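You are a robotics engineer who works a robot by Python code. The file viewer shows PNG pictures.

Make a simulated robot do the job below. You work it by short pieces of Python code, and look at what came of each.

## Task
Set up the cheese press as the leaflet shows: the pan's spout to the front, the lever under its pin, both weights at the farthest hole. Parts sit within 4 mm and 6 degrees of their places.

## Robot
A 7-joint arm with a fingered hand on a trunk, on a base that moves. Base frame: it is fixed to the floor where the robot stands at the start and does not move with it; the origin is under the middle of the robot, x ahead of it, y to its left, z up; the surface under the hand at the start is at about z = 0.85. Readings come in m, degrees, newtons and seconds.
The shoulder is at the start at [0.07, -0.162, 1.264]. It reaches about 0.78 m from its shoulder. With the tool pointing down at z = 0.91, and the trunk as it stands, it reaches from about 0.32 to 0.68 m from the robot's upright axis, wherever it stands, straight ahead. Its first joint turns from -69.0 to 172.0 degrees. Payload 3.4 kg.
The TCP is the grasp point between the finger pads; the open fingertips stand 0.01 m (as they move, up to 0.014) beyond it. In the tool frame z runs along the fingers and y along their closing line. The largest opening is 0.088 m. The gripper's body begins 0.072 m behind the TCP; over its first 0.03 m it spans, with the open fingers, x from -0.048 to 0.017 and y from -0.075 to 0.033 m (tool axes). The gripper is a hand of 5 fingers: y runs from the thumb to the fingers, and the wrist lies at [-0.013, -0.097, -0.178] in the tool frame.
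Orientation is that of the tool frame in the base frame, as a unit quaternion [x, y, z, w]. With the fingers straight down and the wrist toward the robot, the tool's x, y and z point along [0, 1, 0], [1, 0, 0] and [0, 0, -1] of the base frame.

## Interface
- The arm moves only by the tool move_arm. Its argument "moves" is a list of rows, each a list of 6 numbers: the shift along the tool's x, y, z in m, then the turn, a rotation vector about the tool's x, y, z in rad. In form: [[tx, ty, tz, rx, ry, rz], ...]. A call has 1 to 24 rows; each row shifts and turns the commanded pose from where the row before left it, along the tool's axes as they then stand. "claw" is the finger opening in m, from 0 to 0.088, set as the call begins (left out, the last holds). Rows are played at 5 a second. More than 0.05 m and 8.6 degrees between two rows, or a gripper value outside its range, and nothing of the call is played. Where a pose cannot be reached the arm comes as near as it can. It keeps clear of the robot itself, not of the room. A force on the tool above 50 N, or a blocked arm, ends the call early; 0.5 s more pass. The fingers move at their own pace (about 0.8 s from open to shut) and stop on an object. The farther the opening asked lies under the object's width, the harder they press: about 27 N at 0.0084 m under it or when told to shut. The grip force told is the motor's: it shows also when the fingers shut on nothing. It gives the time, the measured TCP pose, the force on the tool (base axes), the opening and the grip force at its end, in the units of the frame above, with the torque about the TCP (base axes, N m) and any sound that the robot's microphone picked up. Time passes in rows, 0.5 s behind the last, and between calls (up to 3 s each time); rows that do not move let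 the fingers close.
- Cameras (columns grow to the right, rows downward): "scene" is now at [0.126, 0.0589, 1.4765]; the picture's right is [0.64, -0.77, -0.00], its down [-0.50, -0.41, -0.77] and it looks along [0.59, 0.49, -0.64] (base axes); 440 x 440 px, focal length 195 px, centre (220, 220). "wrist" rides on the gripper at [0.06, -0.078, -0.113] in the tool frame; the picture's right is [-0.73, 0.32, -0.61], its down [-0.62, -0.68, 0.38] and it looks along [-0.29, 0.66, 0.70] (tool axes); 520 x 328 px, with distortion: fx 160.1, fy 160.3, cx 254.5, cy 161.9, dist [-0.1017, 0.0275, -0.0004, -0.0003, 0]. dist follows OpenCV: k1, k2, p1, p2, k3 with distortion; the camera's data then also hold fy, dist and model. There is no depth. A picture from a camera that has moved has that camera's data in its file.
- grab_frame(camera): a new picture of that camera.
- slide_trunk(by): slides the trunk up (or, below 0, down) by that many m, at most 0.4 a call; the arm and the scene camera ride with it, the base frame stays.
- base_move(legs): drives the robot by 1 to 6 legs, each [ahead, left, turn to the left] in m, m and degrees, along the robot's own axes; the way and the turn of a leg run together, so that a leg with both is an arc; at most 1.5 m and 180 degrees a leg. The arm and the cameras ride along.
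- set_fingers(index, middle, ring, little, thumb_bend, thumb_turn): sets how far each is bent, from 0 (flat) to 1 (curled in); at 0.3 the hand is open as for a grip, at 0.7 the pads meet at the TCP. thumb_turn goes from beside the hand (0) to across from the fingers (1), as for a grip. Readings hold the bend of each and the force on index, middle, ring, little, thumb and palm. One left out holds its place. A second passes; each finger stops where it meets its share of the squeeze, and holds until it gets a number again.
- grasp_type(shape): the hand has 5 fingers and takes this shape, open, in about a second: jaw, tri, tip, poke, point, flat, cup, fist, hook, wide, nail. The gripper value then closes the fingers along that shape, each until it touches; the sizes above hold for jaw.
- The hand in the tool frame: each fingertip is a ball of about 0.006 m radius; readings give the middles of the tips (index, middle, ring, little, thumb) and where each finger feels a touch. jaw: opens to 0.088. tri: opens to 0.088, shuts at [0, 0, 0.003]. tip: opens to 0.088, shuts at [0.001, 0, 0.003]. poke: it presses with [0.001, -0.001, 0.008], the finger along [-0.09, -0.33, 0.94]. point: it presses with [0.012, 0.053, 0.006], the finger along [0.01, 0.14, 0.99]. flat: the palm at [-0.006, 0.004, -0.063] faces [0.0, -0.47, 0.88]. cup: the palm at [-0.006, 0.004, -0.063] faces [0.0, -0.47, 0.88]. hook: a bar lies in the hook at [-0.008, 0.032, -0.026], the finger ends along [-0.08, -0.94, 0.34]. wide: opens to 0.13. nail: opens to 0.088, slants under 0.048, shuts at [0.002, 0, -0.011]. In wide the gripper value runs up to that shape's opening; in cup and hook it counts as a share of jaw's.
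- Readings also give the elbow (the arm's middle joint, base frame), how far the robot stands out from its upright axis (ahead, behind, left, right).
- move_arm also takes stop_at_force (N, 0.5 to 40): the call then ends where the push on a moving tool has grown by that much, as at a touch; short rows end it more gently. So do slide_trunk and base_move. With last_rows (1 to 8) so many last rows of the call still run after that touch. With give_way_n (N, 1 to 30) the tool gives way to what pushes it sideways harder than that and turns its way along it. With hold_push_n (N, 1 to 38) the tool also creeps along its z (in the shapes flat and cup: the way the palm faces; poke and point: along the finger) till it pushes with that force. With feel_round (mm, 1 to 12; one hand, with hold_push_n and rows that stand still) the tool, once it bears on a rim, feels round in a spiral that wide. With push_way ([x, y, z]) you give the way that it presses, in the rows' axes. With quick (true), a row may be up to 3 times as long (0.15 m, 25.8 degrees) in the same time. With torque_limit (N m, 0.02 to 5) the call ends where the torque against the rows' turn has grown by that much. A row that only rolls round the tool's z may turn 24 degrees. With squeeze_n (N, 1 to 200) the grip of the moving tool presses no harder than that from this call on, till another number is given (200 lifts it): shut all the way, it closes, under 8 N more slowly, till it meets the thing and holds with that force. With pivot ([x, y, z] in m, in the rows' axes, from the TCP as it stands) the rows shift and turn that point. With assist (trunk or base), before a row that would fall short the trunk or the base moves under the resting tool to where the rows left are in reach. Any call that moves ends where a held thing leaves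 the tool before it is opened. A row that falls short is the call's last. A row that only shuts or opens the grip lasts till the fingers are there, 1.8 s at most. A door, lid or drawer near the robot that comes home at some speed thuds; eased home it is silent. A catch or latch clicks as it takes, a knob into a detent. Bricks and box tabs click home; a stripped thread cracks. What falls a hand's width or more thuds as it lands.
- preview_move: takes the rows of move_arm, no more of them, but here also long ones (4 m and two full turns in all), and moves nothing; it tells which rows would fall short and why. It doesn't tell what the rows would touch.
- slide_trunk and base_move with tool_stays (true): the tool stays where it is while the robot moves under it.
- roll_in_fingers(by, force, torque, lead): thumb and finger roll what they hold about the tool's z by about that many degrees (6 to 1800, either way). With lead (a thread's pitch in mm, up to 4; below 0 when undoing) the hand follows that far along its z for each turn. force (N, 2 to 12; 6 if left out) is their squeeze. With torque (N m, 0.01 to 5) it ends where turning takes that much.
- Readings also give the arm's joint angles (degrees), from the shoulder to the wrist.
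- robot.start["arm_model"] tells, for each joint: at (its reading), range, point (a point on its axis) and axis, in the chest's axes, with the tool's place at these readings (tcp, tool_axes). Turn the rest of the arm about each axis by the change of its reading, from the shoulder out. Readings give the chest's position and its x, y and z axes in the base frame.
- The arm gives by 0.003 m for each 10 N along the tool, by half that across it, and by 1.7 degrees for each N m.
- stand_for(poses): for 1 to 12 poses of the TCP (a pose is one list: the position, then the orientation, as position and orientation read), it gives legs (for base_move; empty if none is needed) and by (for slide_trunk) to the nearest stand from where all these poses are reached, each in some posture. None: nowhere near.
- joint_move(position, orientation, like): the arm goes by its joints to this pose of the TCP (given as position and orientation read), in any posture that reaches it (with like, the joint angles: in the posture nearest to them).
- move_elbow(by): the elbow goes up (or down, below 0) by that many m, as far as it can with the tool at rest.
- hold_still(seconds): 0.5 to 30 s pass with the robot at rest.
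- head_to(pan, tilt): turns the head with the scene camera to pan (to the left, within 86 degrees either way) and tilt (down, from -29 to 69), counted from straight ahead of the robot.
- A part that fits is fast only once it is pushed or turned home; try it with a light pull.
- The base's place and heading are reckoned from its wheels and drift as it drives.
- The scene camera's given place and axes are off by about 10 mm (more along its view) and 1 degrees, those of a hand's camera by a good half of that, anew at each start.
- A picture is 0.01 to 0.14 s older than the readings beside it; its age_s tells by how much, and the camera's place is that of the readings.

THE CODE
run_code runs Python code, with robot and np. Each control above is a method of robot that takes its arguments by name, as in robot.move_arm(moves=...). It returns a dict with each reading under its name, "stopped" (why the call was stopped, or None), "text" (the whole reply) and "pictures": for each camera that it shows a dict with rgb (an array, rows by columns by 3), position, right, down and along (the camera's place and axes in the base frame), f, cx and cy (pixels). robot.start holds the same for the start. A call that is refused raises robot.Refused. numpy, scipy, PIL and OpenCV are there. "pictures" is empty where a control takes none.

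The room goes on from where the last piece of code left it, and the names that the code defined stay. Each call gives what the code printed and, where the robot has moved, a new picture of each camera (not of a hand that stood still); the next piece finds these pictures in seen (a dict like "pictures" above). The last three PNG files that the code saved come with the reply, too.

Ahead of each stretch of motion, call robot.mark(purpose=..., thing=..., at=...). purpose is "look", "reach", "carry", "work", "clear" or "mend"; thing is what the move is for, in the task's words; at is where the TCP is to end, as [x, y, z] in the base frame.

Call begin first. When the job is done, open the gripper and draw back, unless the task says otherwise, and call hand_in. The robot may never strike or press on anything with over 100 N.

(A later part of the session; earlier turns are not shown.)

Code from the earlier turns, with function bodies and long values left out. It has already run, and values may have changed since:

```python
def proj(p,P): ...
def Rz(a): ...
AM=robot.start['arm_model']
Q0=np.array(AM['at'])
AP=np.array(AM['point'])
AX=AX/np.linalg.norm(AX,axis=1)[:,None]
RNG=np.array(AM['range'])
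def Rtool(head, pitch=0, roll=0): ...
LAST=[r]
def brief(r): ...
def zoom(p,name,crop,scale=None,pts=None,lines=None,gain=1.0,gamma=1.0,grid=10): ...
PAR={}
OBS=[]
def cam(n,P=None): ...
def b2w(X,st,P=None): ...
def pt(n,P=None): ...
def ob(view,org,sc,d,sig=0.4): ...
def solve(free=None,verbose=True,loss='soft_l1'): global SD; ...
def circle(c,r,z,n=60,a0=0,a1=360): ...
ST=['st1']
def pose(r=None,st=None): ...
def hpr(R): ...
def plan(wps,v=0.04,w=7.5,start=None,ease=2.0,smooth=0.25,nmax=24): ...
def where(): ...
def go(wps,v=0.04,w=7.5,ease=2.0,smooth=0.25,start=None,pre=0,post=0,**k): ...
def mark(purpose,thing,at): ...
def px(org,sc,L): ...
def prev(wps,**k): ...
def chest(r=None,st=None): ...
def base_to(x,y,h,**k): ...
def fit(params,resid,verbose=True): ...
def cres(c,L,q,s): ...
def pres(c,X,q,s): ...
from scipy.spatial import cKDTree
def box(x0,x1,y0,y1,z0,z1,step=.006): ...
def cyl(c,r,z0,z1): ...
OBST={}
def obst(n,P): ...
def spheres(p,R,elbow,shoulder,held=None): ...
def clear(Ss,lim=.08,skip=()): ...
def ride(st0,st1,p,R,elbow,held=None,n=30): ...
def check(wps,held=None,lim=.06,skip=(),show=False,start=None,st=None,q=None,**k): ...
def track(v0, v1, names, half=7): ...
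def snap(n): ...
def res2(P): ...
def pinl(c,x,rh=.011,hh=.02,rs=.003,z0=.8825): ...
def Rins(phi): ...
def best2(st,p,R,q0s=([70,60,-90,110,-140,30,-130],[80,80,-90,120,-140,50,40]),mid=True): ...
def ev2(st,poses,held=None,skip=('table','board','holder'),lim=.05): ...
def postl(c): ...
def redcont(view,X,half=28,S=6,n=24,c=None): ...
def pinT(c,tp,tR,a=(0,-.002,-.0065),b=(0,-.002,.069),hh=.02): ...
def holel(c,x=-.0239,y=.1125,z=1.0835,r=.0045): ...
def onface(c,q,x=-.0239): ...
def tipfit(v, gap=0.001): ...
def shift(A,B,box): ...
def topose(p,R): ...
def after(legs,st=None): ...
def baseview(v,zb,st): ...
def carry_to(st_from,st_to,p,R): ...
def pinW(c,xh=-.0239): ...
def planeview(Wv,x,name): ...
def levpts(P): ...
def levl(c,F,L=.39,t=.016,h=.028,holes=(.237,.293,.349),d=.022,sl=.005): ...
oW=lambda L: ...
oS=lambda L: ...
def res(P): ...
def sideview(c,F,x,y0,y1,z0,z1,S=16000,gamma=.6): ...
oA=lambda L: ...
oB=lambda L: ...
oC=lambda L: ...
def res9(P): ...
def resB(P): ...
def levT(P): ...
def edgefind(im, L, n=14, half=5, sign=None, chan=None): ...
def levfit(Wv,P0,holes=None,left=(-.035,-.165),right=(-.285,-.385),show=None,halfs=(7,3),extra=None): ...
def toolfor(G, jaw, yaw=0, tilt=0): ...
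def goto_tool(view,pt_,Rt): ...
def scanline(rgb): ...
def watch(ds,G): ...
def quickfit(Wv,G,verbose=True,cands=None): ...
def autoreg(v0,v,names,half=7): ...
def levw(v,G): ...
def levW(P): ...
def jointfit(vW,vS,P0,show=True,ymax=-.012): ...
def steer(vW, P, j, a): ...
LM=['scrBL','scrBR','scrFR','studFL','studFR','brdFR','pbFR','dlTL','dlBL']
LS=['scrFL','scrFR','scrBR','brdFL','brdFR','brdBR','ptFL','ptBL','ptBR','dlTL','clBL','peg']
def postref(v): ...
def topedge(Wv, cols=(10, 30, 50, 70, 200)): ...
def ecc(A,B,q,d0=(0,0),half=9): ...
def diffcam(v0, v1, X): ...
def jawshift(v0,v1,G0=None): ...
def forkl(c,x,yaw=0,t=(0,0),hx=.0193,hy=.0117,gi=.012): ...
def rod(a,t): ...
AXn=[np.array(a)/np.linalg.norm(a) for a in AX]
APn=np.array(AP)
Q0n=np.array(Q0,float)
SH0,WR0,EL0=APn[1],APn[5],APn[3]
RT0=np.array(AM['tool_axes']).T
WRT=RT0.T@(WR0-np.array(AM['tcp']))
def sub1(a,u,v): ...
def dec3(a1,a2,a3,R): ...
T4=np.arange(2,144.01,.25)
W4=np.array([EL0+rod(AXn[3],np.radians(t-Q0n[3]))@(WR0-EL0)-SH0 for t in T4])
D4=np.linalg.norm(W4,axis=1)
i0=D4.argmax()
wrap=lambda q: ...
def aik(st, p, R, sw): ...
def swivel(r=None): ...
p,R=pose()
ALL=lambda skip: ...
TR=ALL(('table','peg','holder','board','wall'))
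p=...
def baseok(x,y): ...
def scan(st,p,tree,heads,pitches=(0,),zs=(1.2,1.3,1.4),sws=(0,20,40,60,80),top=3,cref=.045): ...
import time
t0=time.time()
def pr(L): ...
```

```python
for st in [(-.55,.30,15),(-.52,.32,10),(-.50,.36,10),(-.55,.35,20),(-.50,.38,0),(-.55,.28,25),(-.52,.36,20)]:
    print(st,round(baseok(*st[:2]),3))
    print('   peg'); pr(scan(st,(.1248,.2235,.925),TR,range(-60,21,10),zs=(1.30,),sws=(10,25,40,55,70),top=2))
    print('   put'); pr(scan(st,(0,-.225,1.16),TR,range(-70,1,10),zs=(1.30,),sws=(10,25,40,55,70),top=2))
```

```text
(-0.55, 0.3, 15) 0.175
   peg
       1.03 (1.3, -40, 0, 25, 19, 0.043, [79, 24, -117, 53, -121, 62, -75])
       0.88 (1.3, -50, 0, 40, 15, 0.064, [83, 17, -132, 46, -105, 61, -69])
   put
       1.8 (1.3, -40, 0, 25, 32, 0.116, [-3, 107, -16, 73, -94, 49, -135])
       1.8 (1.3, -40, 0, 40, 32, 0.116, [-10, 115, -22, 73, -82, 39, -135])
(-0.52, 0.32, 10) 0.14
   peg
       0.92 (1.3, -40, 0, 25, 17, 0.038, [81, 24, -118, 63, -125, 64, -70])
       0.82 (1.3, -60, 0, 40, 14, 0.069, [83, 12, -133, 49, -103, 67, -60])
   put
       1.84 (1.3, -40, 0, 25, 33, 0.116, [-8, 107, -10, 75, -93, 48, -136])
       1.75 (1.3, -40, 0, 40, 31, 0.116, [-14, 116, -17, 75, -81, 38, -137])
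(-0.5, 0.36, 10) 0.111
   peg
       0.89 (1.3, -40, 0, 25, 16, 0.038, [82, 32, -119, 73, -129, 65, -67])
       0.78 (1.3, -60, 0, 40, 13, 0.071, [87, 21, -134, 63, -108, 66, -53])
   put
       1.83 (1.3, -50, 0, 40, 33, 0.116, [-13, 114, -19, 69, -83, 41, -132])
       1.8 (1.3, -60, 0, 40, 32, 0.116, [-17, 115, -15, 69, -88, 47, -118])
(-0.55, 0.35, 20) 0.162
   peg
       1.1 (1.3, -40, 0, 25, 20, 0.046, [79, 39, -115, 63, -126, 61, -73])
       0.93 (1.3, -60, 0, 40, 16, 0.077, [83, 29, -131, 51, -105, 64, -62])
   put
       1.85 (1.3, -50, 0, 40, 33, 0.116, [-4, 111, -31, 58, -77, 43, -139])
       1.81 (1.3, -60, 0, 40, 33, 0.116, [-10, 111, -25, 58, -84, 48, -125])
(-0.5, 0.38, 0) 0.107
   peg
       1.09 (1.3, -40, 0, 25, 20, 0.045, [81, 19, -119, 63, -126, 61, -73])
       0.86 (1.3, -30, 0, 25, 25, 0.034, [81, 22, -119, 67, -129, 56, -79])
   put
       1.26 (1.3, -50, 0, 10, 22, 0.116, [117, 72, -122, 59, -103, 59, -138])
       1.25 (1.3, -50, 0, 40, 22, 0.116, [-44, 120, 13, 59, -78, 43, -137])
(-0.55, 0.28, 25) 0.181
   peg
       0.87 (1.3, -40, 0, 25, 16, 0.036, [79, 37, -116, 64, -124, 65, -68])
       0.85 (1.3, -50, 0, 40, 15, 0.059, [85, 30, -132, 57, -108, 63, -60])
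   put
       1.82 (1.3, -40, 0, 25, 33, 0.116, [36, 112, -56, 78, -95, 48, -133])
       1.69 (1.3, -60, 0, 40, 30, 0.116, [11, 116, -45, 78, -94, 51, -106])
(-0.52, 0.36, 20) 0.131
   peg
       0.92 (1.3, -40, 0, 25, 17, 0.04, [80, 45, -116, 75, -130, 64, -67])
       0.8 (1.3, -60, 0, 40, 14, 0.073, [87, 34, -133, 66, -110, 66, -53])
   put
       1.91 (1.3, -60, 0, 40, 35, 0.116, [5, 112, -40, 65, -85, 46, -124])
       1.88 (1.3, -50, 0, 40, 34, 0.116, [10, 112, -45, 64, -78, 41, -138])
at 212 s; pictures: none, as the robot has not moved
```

```python
st0=chest(); st1=(-.56,.36,18,st0[3])
pe,Re=carry_to(st1,st0,(.085,.20,1.165),Rtool(-33)); print(pe,hpr(Re))
p,R=pose()
wps=[(p+[0,0,.03],None,.015),(p+[.01,0,.06],Rtool(-8,1)),(pe,Re)]
q=check(wps,skip=('lever',)); r=prev(wps)
mark("clear","lever",pe)
r=go(wps,pre=3,claw=0.04)
snap(74)
zoom(S74,'a.png',(185,195,345,300),scale=8,gamma=.8)
p,R=pose(); Ss,tc=ride(chest(),st1,p,R,b2w(r['elbow'],ST[0])); print(clear(Ss,.08),tc[-1])
```

```text
[ 0.0395 -0.1652  1.165 ] [-39.7  -0.    0. ]
clear {'pusher': (0.057, 'step', 0, 'sphere', 0)} end q [ -50.  136.   32.   90. -101.   62.  -86.] elbow [-0.25 -0.24  1.44]
10 rows: every row is in reach
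stopped: None | time 216.4 | position [0.5563, 0.0218, 1.1667] | force [0.3, 0.4, 0.0] | wrist_torque [-0.03, 0.03, 0.05] | width 0.0388 | grip_force 0.1 | finger forces [0.0, 0.0, 0.0, 0.0, 0.0, 0.0] | joint angles [-47.4, 137.8, 27.7, 90.7, -98.2, 60.1, -84.7] | elbow [0.2568, 0.0446, 1.4462] | robot x, y, heading [0.0247, 0.4231, -4.8] | trunk travel left (down, up) [-0.792, 0.148]
   extra: {"joints allow a turn about the tool's z of": [30.0, -60.0]}
  at [ 0.0382 -0.1656  1.1667] head/pitch/roll [-40.   -0.4  -0. ]
a.png origin 185 195 scale 8
{} [0.084  0.1992 1.1667]
at 216 s; pictures: scene, wrist, a.png
```

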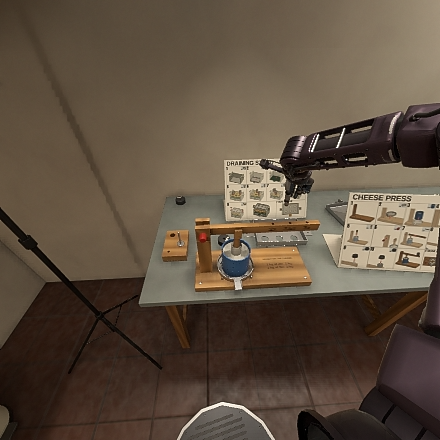

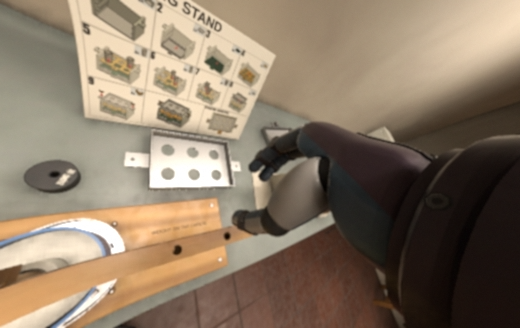

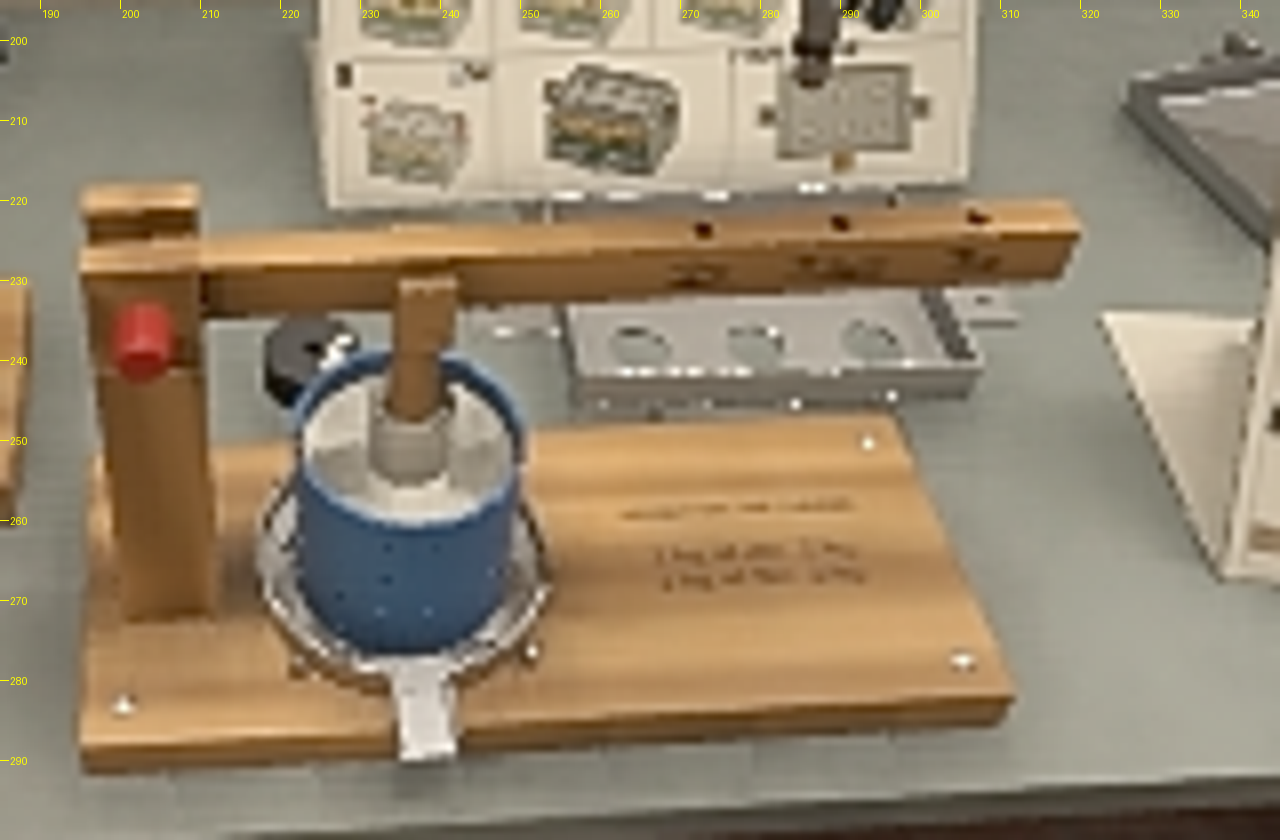

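```python
zoom(W74,'a.png',(95,185,255,285),scale=8,gamma=.8)
zoom(W74,'b.png',(10,140,110,210),scale=12,gamma=.7)
mark("reach","peg",(.1248,.2235,.925))
r=base_to(*st1[:3])
r=robot.head_to(pan=-38,tilt=42); brief(r)
snap(75)
names=['studFL','studFR','scrFL','scrFR','scrBL','scrBR','brdFL','brdFR','brdBL','brdBR','ptFL','ptFR','ptBL','ptBR','hFL','hFR','hBL','hBR','peg','w1','w2','dlTL','dlTR','dlBL','clTL','clBL']
X=np.array([pt(n) for n in names])
zoom(S75,'c.png',(150,140,350,300),scale=6,gamma=.8,pts=proj(cam('S75'),X))
```

```text
a.png origin 95 185 scale 8
b.png origin 10 140 scale 12
leg [0.096 0.273 6.652]
stopped: None | time 218.9 | position [0.702, 0.3642, 1.1651] | force [-0.2, 0.7, 0.7] | wrist_torque [-0.03, 0.02, -0.01] | width 0.0388 | grip_force 0.1 | finger forces [0.0, 0.1, 0.1, 0.0, 0.0, 0.0] | joint angles [-47.5, 137.8, 27.7, 90.8, -98.3, 60.1, -84.6] | elbow [0.4018, 0.3509, 1.4458] | robot x, y, heading [0.1228, 0.6966, 2.4] | trunk travel left (down, up) [-0.791, 0.149]
  at [0.0829 0.2038 1.1651] head/pitch/roll [-33.   -0.3  -0.1]
stopped: None | time 220.2 | position [0.7011, 0.3625, 1.1648] | force [0.2, 0.1, 0.3] | wrist_torque [0.02, 0.02, 0.01] | width 0.0388 | grip_force 0.2 | finger forces [0.0, 0.0, 0.0, 0.0, 0.0, 0.0] | joint angles [-47.4, 137.8, 27.7, 90.9, -98.3, 60.1, -84.6] | elbow [0.4002, 0.3498, 1.4453] | robot x, y, heading [0.1228, 0.6967, 2.4] | trunk travel left (down, up) [-0.791, 0.149]
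c.png origin 150 140 scale 6
at 220 s; pictures: scene, wrist, a.png, b.png, c.png
```

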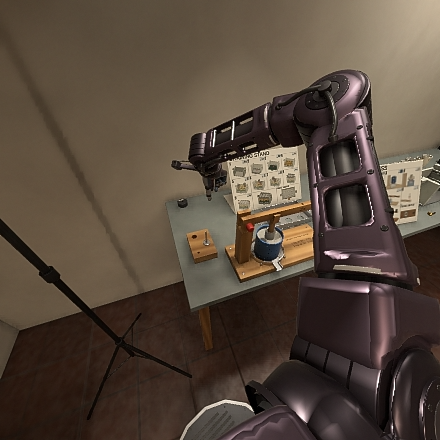

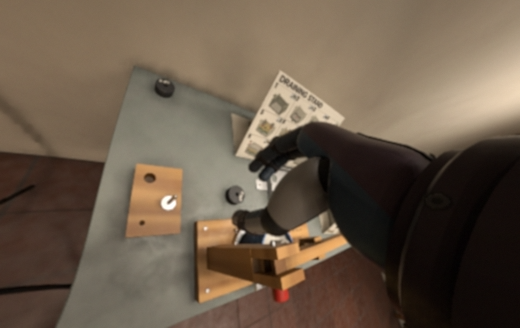

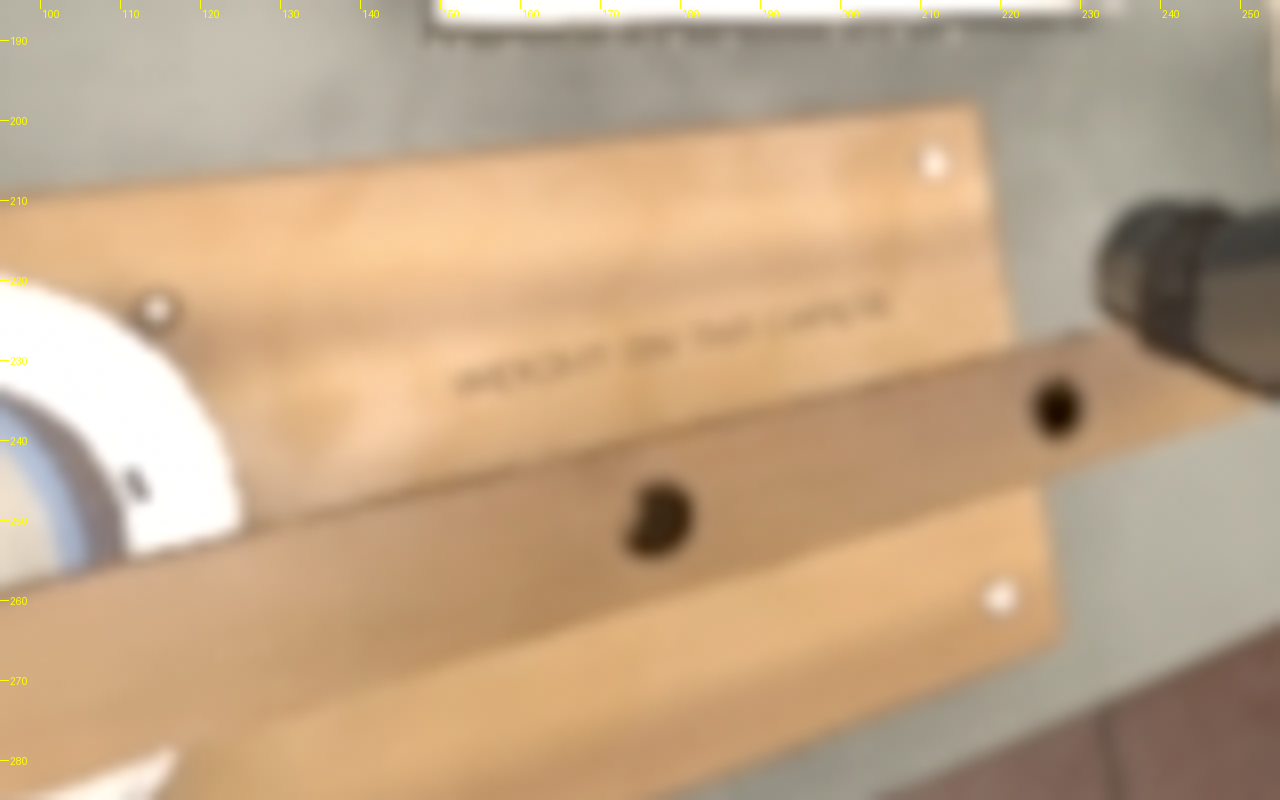

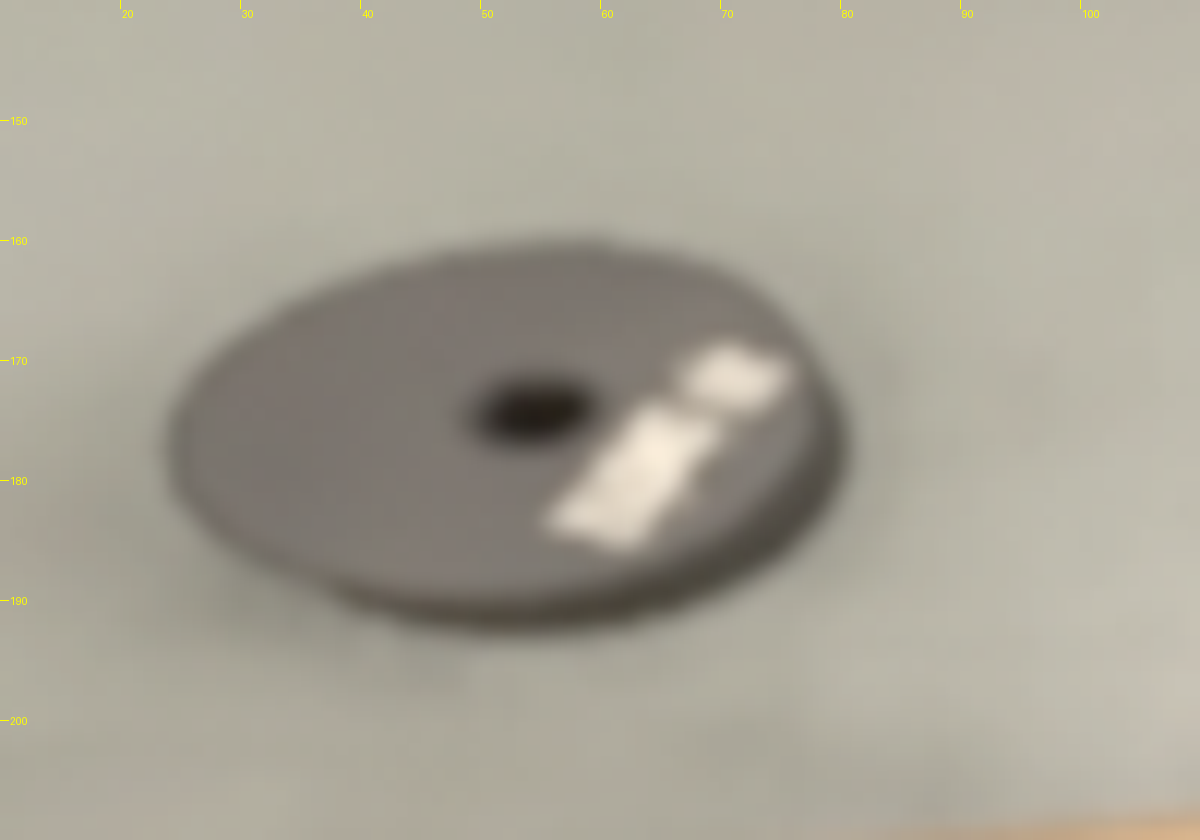

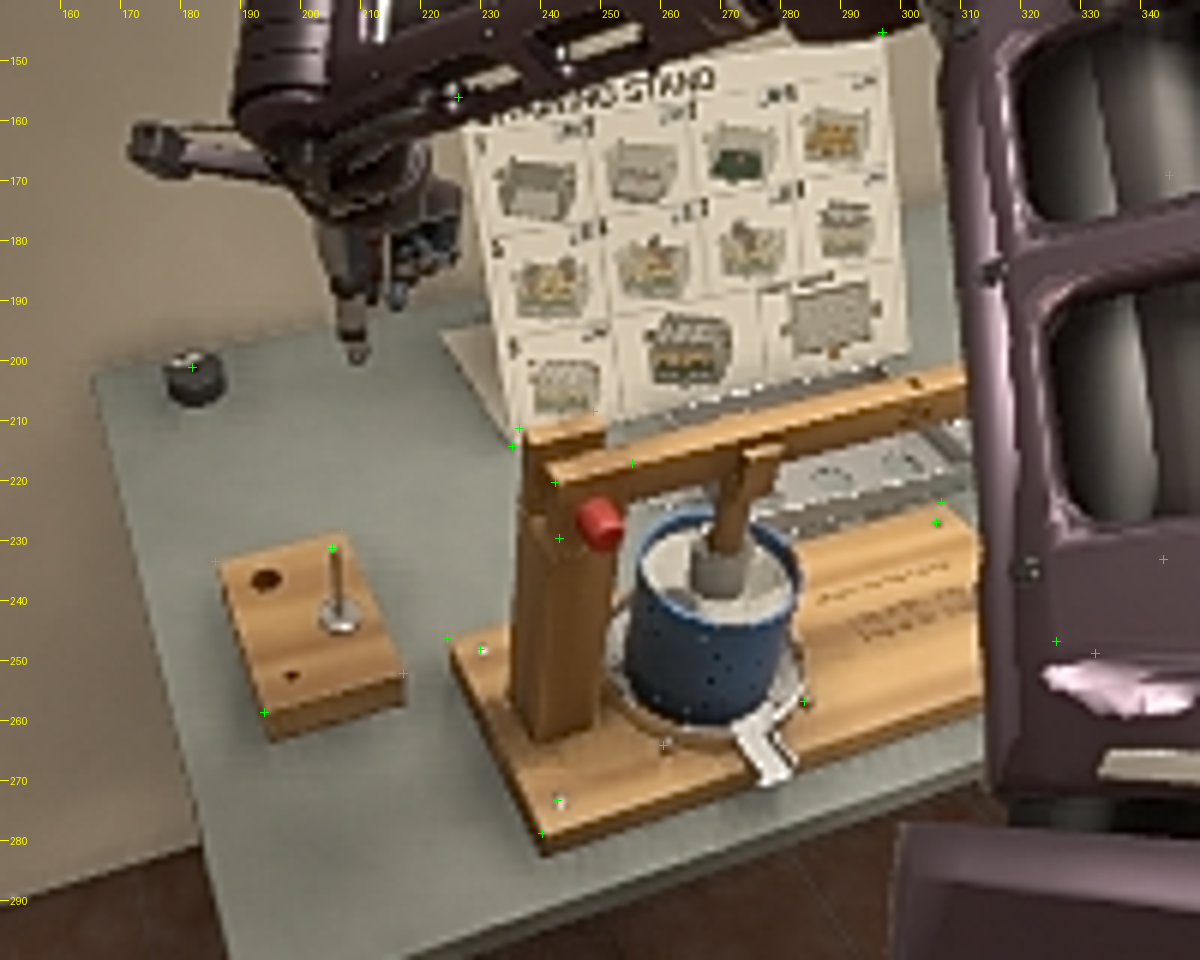

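```python
import inspect
print(where())
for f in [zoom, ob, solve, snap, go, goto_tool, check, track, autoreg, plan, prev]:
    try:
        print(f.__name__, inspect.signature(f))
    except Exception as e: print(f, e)
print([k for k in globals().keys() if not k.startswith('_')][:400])
```

```text
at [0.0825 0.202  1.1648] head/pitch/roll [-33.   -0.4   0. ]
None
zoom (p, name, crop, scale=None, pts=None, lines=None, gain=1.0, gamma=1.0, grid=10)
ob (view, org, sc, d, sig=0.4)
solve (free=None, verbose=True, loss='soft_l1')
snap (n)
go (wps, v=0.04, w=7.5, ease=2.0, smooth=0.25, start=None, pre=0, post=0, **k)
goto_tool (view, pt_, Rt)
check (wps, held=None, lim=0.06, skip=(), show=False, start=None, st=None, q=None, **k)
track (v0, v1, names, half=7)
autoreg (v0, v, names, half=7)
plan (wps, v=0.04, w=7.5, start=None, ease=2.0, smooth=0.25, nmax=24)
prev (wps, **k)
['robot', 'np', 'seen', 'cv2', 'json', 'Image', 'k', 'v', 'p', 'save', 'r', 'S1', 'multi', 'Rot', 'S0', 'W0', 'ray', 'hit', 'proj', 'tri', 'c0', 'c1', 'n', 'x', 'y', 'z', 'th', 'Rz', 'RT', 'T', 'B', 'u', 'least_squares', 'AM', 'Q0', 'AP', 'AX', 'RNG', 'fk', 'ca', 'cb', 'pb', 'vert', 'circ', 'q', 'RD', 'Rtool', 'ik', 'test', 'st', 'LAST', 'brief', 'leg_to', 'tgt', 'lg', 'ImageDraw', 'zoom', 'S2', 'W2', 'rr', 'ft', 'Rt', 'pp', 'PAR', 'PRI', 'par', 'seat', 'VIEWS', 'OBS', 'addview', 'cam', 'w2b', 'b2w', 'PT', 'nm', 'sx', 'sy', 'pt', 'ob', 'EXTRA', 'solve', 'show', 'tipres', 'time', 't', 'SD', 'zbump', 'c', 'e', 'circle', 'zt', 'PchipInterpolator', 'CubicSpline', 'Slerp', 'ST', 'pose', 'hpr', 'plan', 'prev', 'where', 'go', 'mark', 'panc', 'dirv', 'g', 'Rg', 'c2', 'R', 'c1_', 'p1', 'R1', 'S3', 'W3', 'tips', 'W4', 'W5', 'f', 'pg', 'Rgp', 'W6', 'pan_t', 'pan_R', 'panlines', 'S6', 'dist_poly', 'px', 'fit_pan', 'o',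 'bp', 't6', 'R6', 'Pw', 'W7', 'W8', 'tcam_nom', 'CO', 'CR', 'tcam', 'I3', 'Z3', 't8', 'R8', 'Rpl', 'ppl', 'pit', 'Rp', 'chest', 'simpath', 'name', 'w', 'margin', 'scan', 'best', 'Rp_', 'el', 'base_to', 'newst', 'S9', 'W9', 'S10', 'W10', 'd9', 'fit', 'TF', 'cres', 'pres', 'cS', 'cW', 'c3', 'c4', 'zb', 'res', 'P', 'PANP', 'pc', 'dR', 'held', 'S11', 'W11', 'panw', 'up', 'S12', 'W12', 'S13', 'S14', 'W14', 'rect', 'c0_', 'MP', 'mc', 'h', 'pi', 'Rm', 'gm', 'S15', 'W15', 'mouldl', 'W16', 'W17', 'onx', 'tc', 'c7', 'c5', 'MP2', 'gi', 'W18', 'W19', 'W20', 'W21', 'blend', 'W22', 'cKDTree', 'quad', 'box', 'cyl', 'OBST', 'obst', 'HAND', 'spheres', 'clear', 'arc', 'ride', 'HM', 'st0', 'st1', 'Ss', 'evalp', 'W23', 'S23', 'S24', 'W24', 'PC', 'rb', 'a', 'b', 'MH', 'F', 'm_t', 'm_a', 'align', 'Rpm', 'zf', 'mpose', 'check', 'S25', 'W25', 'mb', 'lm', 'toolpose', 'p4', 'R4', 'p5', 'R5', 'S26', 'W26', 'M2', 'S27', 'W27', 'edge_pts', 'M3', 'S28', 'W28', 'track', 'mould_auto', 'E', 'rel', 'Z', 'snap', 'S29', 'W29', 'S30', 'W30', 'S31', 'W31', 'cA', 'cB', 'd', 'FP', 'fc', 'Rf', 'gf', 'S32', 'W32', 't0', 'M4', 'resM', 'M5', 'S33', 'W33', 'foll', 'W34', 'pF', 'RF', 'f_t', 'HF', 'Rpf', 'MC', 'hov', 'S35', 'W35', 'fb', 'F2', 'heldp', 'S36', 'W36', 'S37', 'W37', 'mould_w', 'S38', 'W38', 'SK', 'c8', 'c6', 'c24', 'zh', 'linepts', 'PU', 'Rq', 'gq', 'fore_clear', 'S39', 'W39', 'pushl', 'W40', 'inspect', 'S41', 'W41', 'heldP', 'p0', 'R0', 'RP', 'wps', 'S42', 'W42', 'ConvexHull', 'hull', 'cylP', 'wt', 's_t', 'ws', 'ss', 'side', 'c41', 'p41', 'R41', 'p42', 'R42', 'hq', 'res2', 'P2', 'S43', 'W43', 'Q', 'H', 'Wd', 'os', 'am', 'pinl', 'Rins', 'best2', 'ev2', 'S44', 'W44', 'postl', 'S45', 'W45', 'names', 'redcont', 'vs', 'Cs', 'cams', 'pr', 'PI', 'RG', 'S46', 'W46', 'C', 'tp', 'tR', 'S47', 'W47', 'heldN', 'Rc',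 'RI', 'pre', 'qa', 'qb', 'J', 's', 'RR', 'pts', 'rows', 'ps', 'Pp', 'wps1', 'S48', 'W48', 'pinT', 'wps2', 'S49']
at 220 s; pictures: none, as the robot has not moved
```

```python
cS=cam('S75'); cW=cam('W75')
zoom(cS,'a.png',(0,0,440,440),2.5,pts=[pt(n) for n in LS])
zoom(cW,'b.png',(0,0,520,328),2.5,pts=[pt(n) for n in LM])
```

```text
Traceback (most recent call last):
  File "code181", line 2, in <module>
    zoom(cS,'a.png',(0,0,440,440),2.5,pts=[pt(n) for n in LS])
    ~~~~^^^^^^^^^^^^^^^^^^^^^^^^^^^^^^^^^^^^^^^^^^^^^^^^^^^^^^
  File "code10", line 16, in zoom
    im=Image.fromarray((img*255).astype(np.uint8)).resize(((x1-x0)*scale,(y1-y0)*scale),Image.BICUBIC)
TypeError: 'float' object cannot be interpreted as an integer
at 220 s; pictures: none, as the robot has not moved
```

```python
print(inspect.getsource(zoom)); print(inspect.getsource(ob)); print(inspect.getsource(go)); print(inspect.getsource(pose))
zoom(cS,'a.png',(0,0,440,440),2,pts=[pt(n) for n in LS],grid=0)
zoom(cW,'b.png',(0,0,520,328),2,pts=[pt(n) for n in LM],grid=0)
```

```text
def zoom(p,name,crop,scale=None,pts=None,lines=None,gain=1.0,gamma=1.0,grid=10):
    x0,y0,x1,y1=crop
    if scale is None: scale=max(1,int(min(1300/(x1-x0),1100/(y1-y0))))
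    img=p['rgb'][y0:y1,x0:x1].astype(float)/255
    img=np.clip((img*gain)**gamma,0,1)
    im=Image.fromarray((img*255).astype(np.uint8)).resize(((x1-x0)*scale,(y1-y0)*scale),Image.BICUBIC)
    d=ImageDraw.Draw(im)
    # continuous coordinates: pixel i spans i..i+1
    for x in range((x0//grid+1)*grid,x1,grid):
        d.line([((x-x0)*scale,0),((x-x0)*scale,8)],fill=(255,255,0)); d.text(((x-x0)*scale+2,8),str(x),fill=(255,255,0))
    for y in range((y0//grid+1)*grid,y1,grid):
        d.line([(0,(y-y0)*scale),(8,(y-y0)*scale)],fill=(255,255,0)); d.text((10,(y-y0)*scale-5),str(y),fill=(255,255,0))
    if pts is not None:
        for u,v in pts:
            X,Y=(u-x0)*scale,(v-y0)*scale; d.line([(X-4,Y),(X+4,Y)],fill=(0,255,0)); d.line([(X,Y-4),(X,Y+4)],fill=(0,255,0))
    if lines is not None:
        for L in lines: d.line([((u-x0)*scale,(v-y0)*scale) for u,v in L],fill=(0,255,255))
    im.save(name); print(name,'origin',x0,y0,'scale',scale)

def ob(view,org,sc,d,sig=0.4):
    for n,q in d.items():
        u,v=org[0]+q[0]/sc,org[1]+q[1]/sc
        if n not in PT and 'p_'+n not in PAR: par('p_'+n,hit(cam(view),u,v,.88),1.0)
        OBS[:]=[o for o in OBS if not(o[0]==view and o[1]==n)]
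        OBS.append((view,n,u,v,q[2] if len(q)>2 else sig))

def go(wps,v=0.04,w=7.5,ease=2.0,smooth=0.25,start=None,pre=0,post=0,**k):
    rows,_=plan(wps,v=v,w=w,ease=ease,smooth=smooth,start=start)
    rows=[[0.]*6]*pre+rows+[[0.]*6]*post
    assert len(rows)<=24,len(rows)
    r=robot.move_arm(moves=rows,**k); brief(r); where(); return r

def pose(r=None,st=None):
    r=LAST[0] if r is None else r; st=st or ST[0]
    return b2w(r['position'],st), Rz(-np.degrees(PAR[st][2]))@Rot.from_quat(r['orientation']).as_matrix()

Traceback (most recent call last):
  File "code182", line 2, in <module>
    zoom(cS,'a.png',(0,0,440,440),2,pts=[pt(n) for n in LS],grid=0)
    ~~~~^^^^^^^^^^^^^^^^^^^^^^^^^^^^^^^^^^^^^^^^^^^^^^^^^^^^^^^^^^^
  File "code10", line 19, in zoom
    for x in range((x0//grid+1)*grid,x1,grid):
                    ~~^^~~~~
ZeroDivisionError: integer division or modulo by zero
at 220 s; pictures: none, as the robot has not moved
```

```python
zoom(cS,'a.png',(0,0,440,440),2,pts=proj(cS,np.array([pt(n) for n in LS])),grid=50)
zoom(cW,'b.png',(0,0,520,328),2,pts=proj(cW,np.array([pt(n) for n in LM])),grid=50)
zoom(cS,'c.png',(150,140,350,310),6,pts=proj(cS,np.array([pt(n) for n in LS])))
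```

```text
a.png origin 0 0 scale 2
b.png origin 0 0 scale 2
c.png origin 150 140 scale 6
at 220 s; pictures: a.png, b.png, c.png
```

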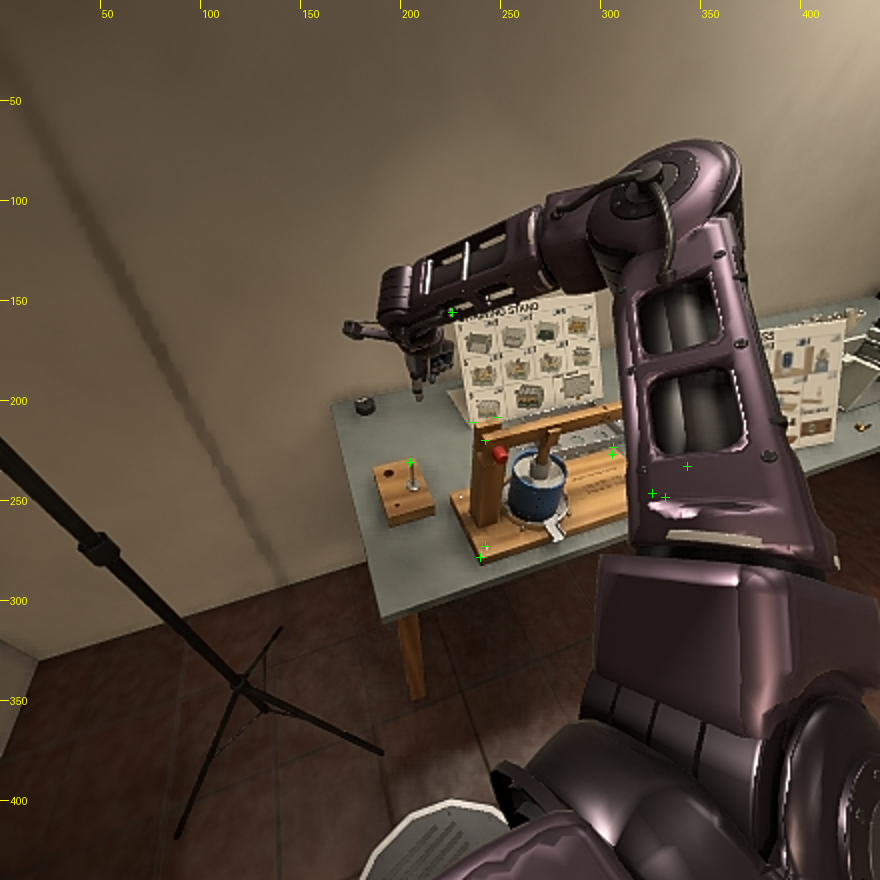

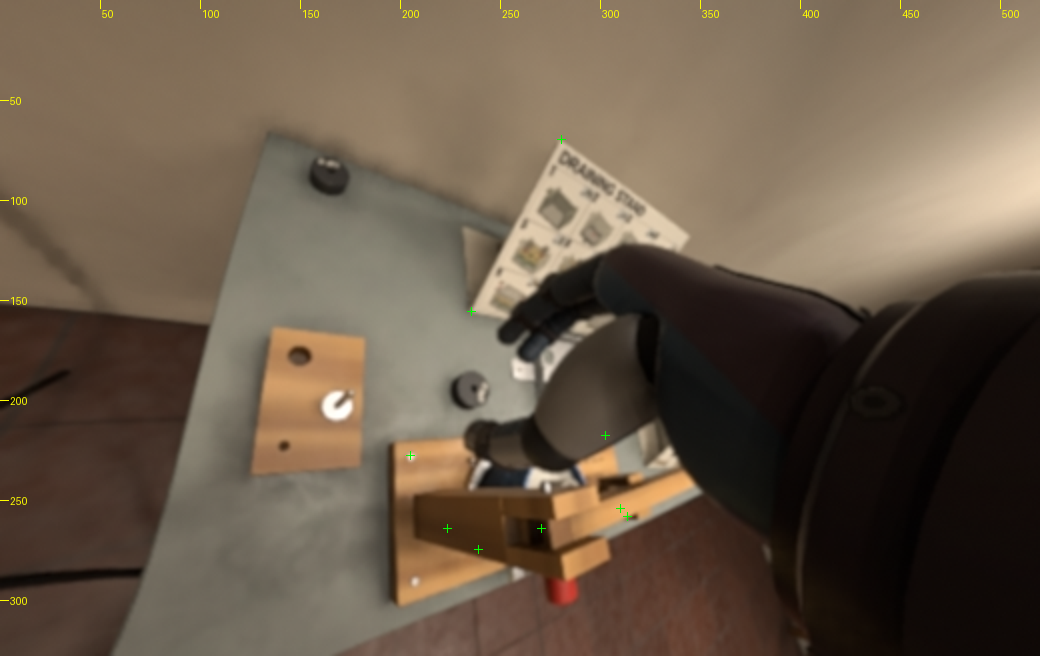

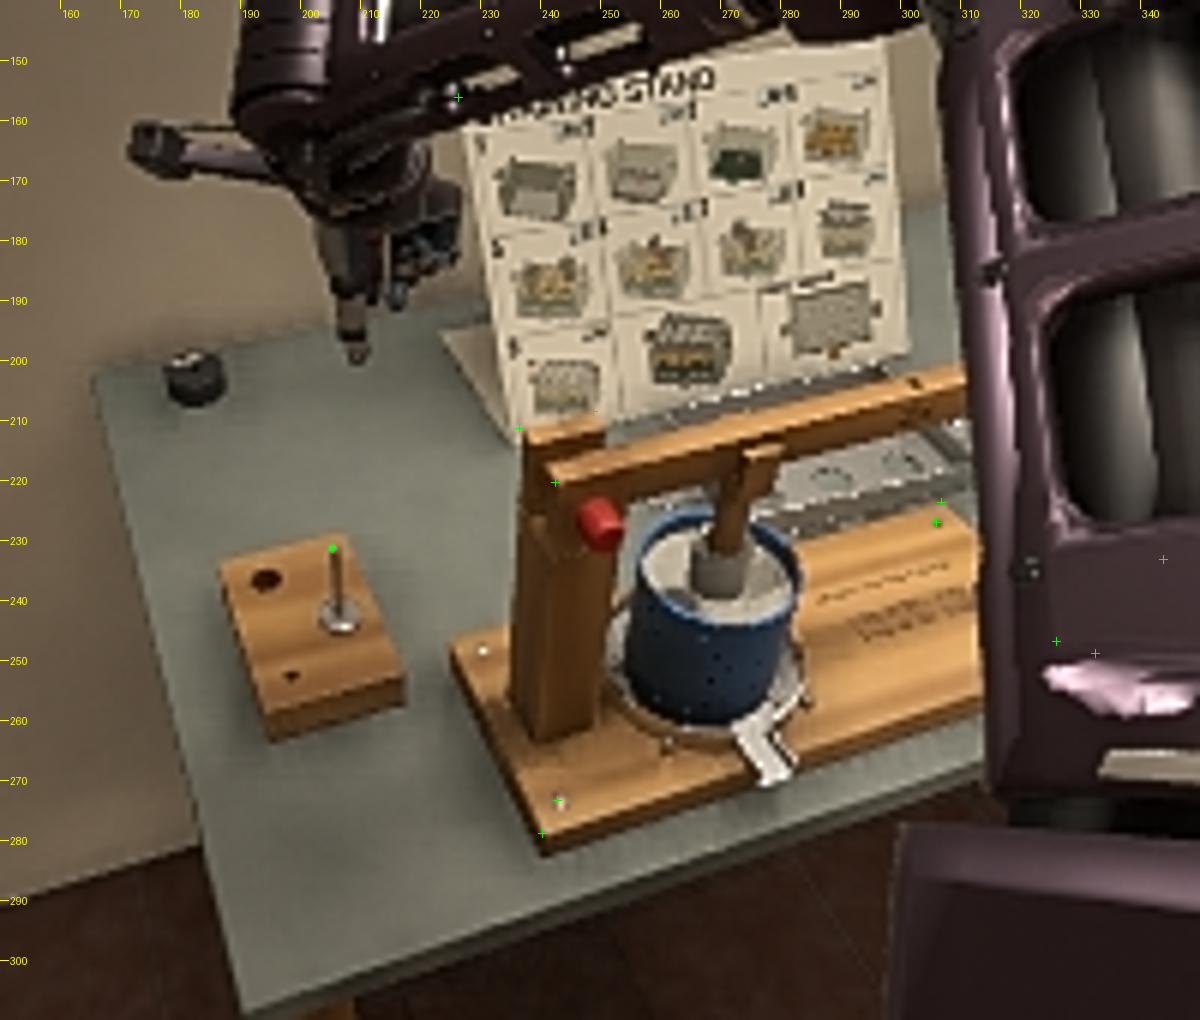

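```python
zoom(cW,'a.png',(120,150,320,310),6)
zoom(cW,'b.png',(150,185,190,220),24)
zoom(cS,'c.png',(190,222,225,255),26)
print(proj(cW,np.array([pt(n) for n in ['scrFL','scrBL','brdFL','brdBL','peg','hFL','hFR','hBR','hBL','w1','w2','dlTL','dlBL','dlTR']])).round(1))
```

```text
a.png origin 120 150 scale 6
b.png origin 150 185 scale 24
c.png origin 190 222 scale 26
[[207.4 289.8]
 [205.4 227.6]
 [199.3 302.3]
 [197.9 220.2]
 [175.3 195.4]
 [126.1 236.5]
 [180.4 232.4]
 [182.5 168.5]
 [136.7 161.6]
 [237.1 193.8]
 [165.6  84.5]
 [280.9  69.9]
 [235.7 155.6]
 [345.3 117.8]]
at 220 s; pictures: a.png, b.png, c.png
```

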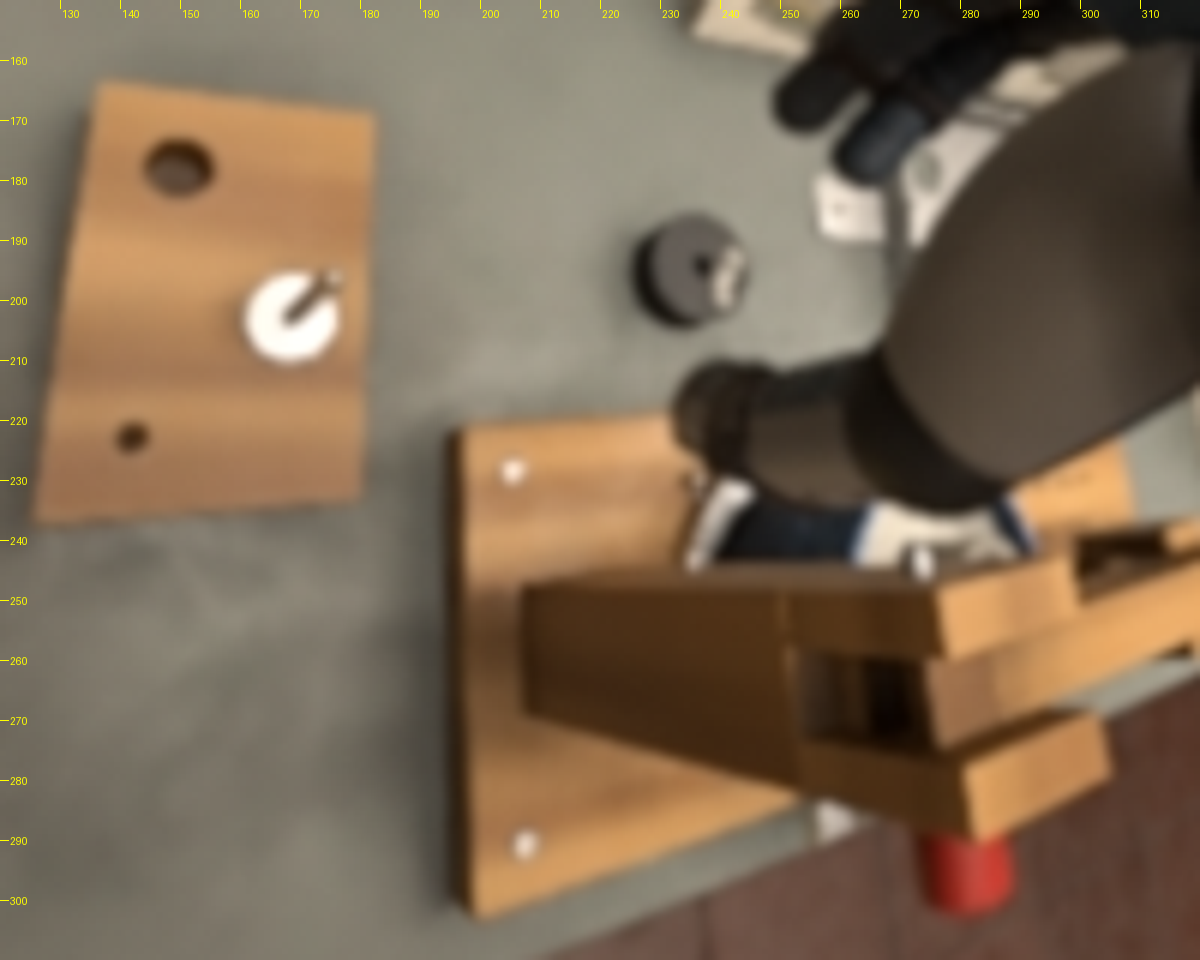

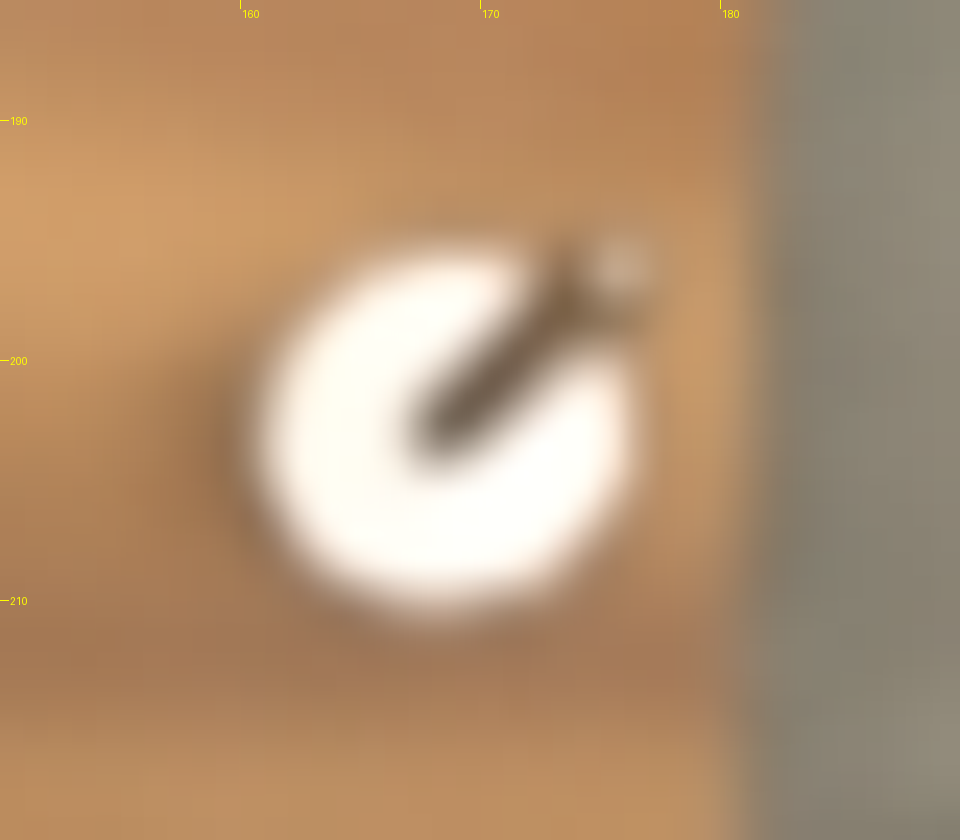

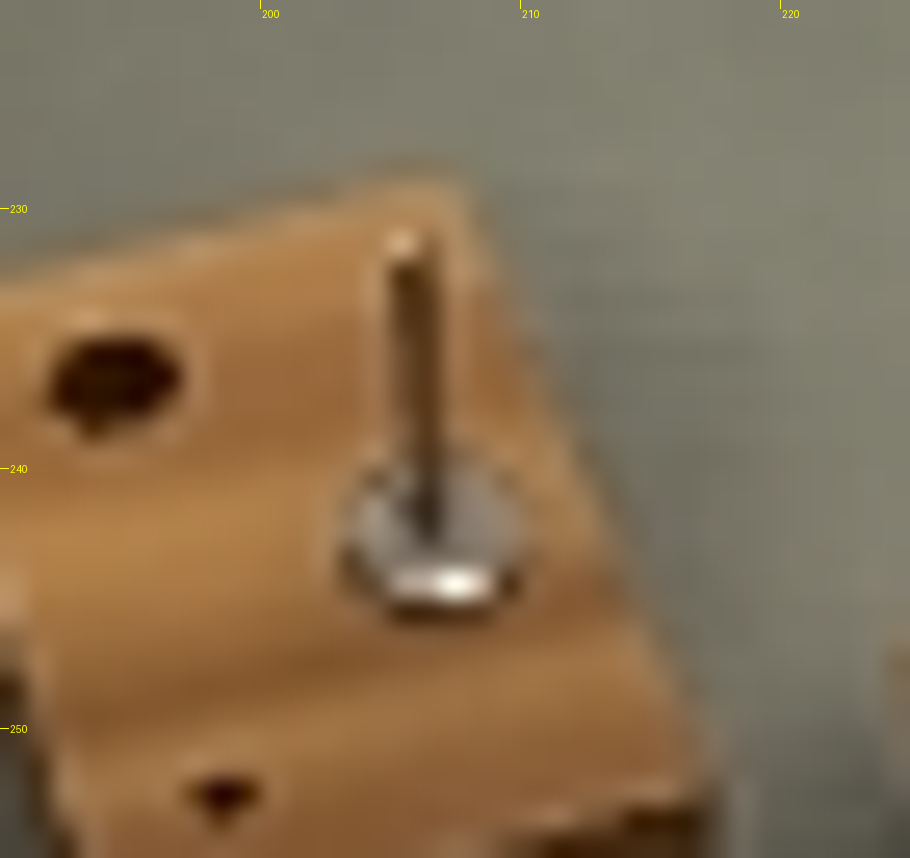

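```python
ob('S75',(150,140),6,{'scrFL':(560,803),'scrBL':(484,651),'scrBR':(938,520),'brdFL':(545,837,.8),'ptFL':(550,468,.8),'ptBL':(524,432,.8)})
ob('W75',(120,150),6,{'scrFL':(525,845),'scrBL':(513,470),'brdFL':(478,922,.8),'brdBL':(462,427,.8),'hFL':(34,523,.8),'hFR':(361,499,.8),'hBR':(379,114,.8),'hBL':(98,79,.8),'ptFL':(980,843,1.),'ptBL':(937,590,1.)})
solve(free=['st8','v_S75','v_W75'],verbose=False)
for v_ in ['S75','W75']:
    print(v_,[(o[1],np.round(proj(cam(v_),pt(o[1]))[0]-[o[2],o[3]],1).tolist()) for o in OBS if o[0]==v_],PAR['v_'+v_].round(4))
print(chest()); where()
cS=cam('S75'); cW=cam('W75')
fl=px((150,185),24,[(253,430),(290,310),(370,255),(470,238),(635,420),(615,505),(550,578),(440,610),(330,570),(275,510)])
P=fit({'x':(.125,.01),'y':(.2235,.01),'zf':(.886,.003),'r':(.016,.003),'zt':(.955,.01)},lambda P:[cres(cW,circle((P['x'],P['y'],P['zf']),P['r']),fl,.4),pres(cW,np.array([P['x'],P['y'],P['zt']]),px((150,185),24,[(618,272)]),.6),pres(cS,np.array([P['x'],P['y'],P['zt']]),px((190,222),26,[(408,240)]),.5),pres(cS,np.array([P['x'],P['y'],P['zf']]),px((190,222),26,[(430,530)]),.5)])
```

```text
S75 [('scrFL', [-0.1, -0.2]), ('scrBL', [-0.3, -0.1]), ('scrBR', [0.0, 0.3]), ('brdFL', [-0.0, -0.4]), ('ptFL', [1.3, 2.6]), ('ptBL', [-0.3, -0.4])] [-0.      0.0001  0.     -0.0003 -0.0004  0.0005]
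W75 [('scrFL', [0.1, -0.1]), ('scrBL', [-0.1, -0.0]), ('brdFL', [-0.1, -0.4]), ('brdBL', [0.9, -0.2]), ('hFL', [0.3, 0.6]), ('hFR', [0.3, 0.2]), ('hBR', [-0.9, 0.2]), ('hBL', [0.1, -0.7]), ('ptFL', [-0.7, 0.4]), ('ptBL', [0.0, 0.4])] [-0.      0.      0.0001  0.0005  0.0003  0.    ]
(np.float64(-0.5591802855497626), np.float64(0.3612809137303665), np.float64(18.38752494659785), np.float64(1.3051))
  at [0.0842 0.2021 1.1648] head/pitch/roll [-33.2  -0.4   0. ]
Traceback (most recent call last):
  File "code185", line 9, in <module>
    P=fit({'x':(.125,.01),'y':(.2235,.01),'zf':(.886,.003),'r':(.016,.003),'zt':(.955,.01)},lambda P:[cres(cW,circle((P['x'],P['y'],P['zf']),P['r']),fl,.4),pres(cW,np.array([P['x'],P['y'],P['zt']]),px((150,185),24,[(618,272)]),.6),pres(cS,np.array([P['x'],P['y'],P['zt']]),px((190,222),26,[(408,240)]),.5),pres(cS,np.array([P['x'],P['y'],P['zf']]),px((190,222),26,[(430,530)]),.5)])
  File "code32", line 9, in fit
    s=least_squares(f,x0,x_scale=sg,loss='soft_l1',f_scale=2); sd=U(np.sqrt(np.diag(np.linalg.inv(s.jac.T@s.jac)))); P=U(s.x)
  File "code32", line 8, in <lambda>
    f=lambda x:np.concatenate([np.ravel(a) for a in resid(U(x))]+[(x-x0)/sg])
                                                    ~~~~~^^^^^^
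  File "code185", line 9, in <lambda>
    P=fit({'x':(.125,.01),'y':(.2235,.01),'zf':(.886,.003),'r':(.016,.003),'zt':(.955,.01)},lambda P:[cres(cW,circle((P['x'],P['y'],P['zf']),P['r']),fl,.4),pres(cW,np.array([P['x'],P['y'],P['zt']]),px((150,185),24,[(618,272)]),.6),pres(cS,np.array([P['x'],P['y'],P['zt']]),px((190,222),26,[(408,240)]),.5),pres(cS,np.array([P['x'],P['y'],P['zf']]),px((190,222),26,[(430,530)]),.5)])
                                                                                                              ~~~~~~^^^^^^^^^^^^^^^^^^^^^^^^^^^^^^^^
TypeError: circle() missing 1 required positional argument: 'z'
at 220 s; pictures: none, as the robot has not moved
```

```python
P=fit({'x':(.125,.01),'y':(.2235,.01),'zf':(.886,.003),'r':(.016,.003),'zt':(.955,.01)},lambda P:[cres(cW,circle((P['x'],P['y']),P['r'],P['zf']),fl,.4),pres(cW,np.array([P['x'],P['y'],P['zt']]),px((150,185),24,[(618,272)]),.6),pres(cS,np.array([P['x'],P['y'],P['zt']]),px((190,222),26,[(408,240)]),.5),pres(cS,np.array([P['x'],P['y'],P['zf']]),px((190,222),26,[(430,530)]),.5)])
```

```text
  x 0.1261 +- 0.0006
  y 0.2224 +- 0.0005
  zf 0.8874 +- 0.0024
  r 0.0169 +- 0.0003
  zt 0.9545 +- 0.0026
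  res [[-0.2, 0.5, 0.2, 0.2, -0.5, -0.0, 0.4, 0.4, -0.4, -0.4], [0.1, -0.8], [0.2, 0.5], [0.2, 0.1]]
at 220 s; pictures: none, as the robot has not moved
```

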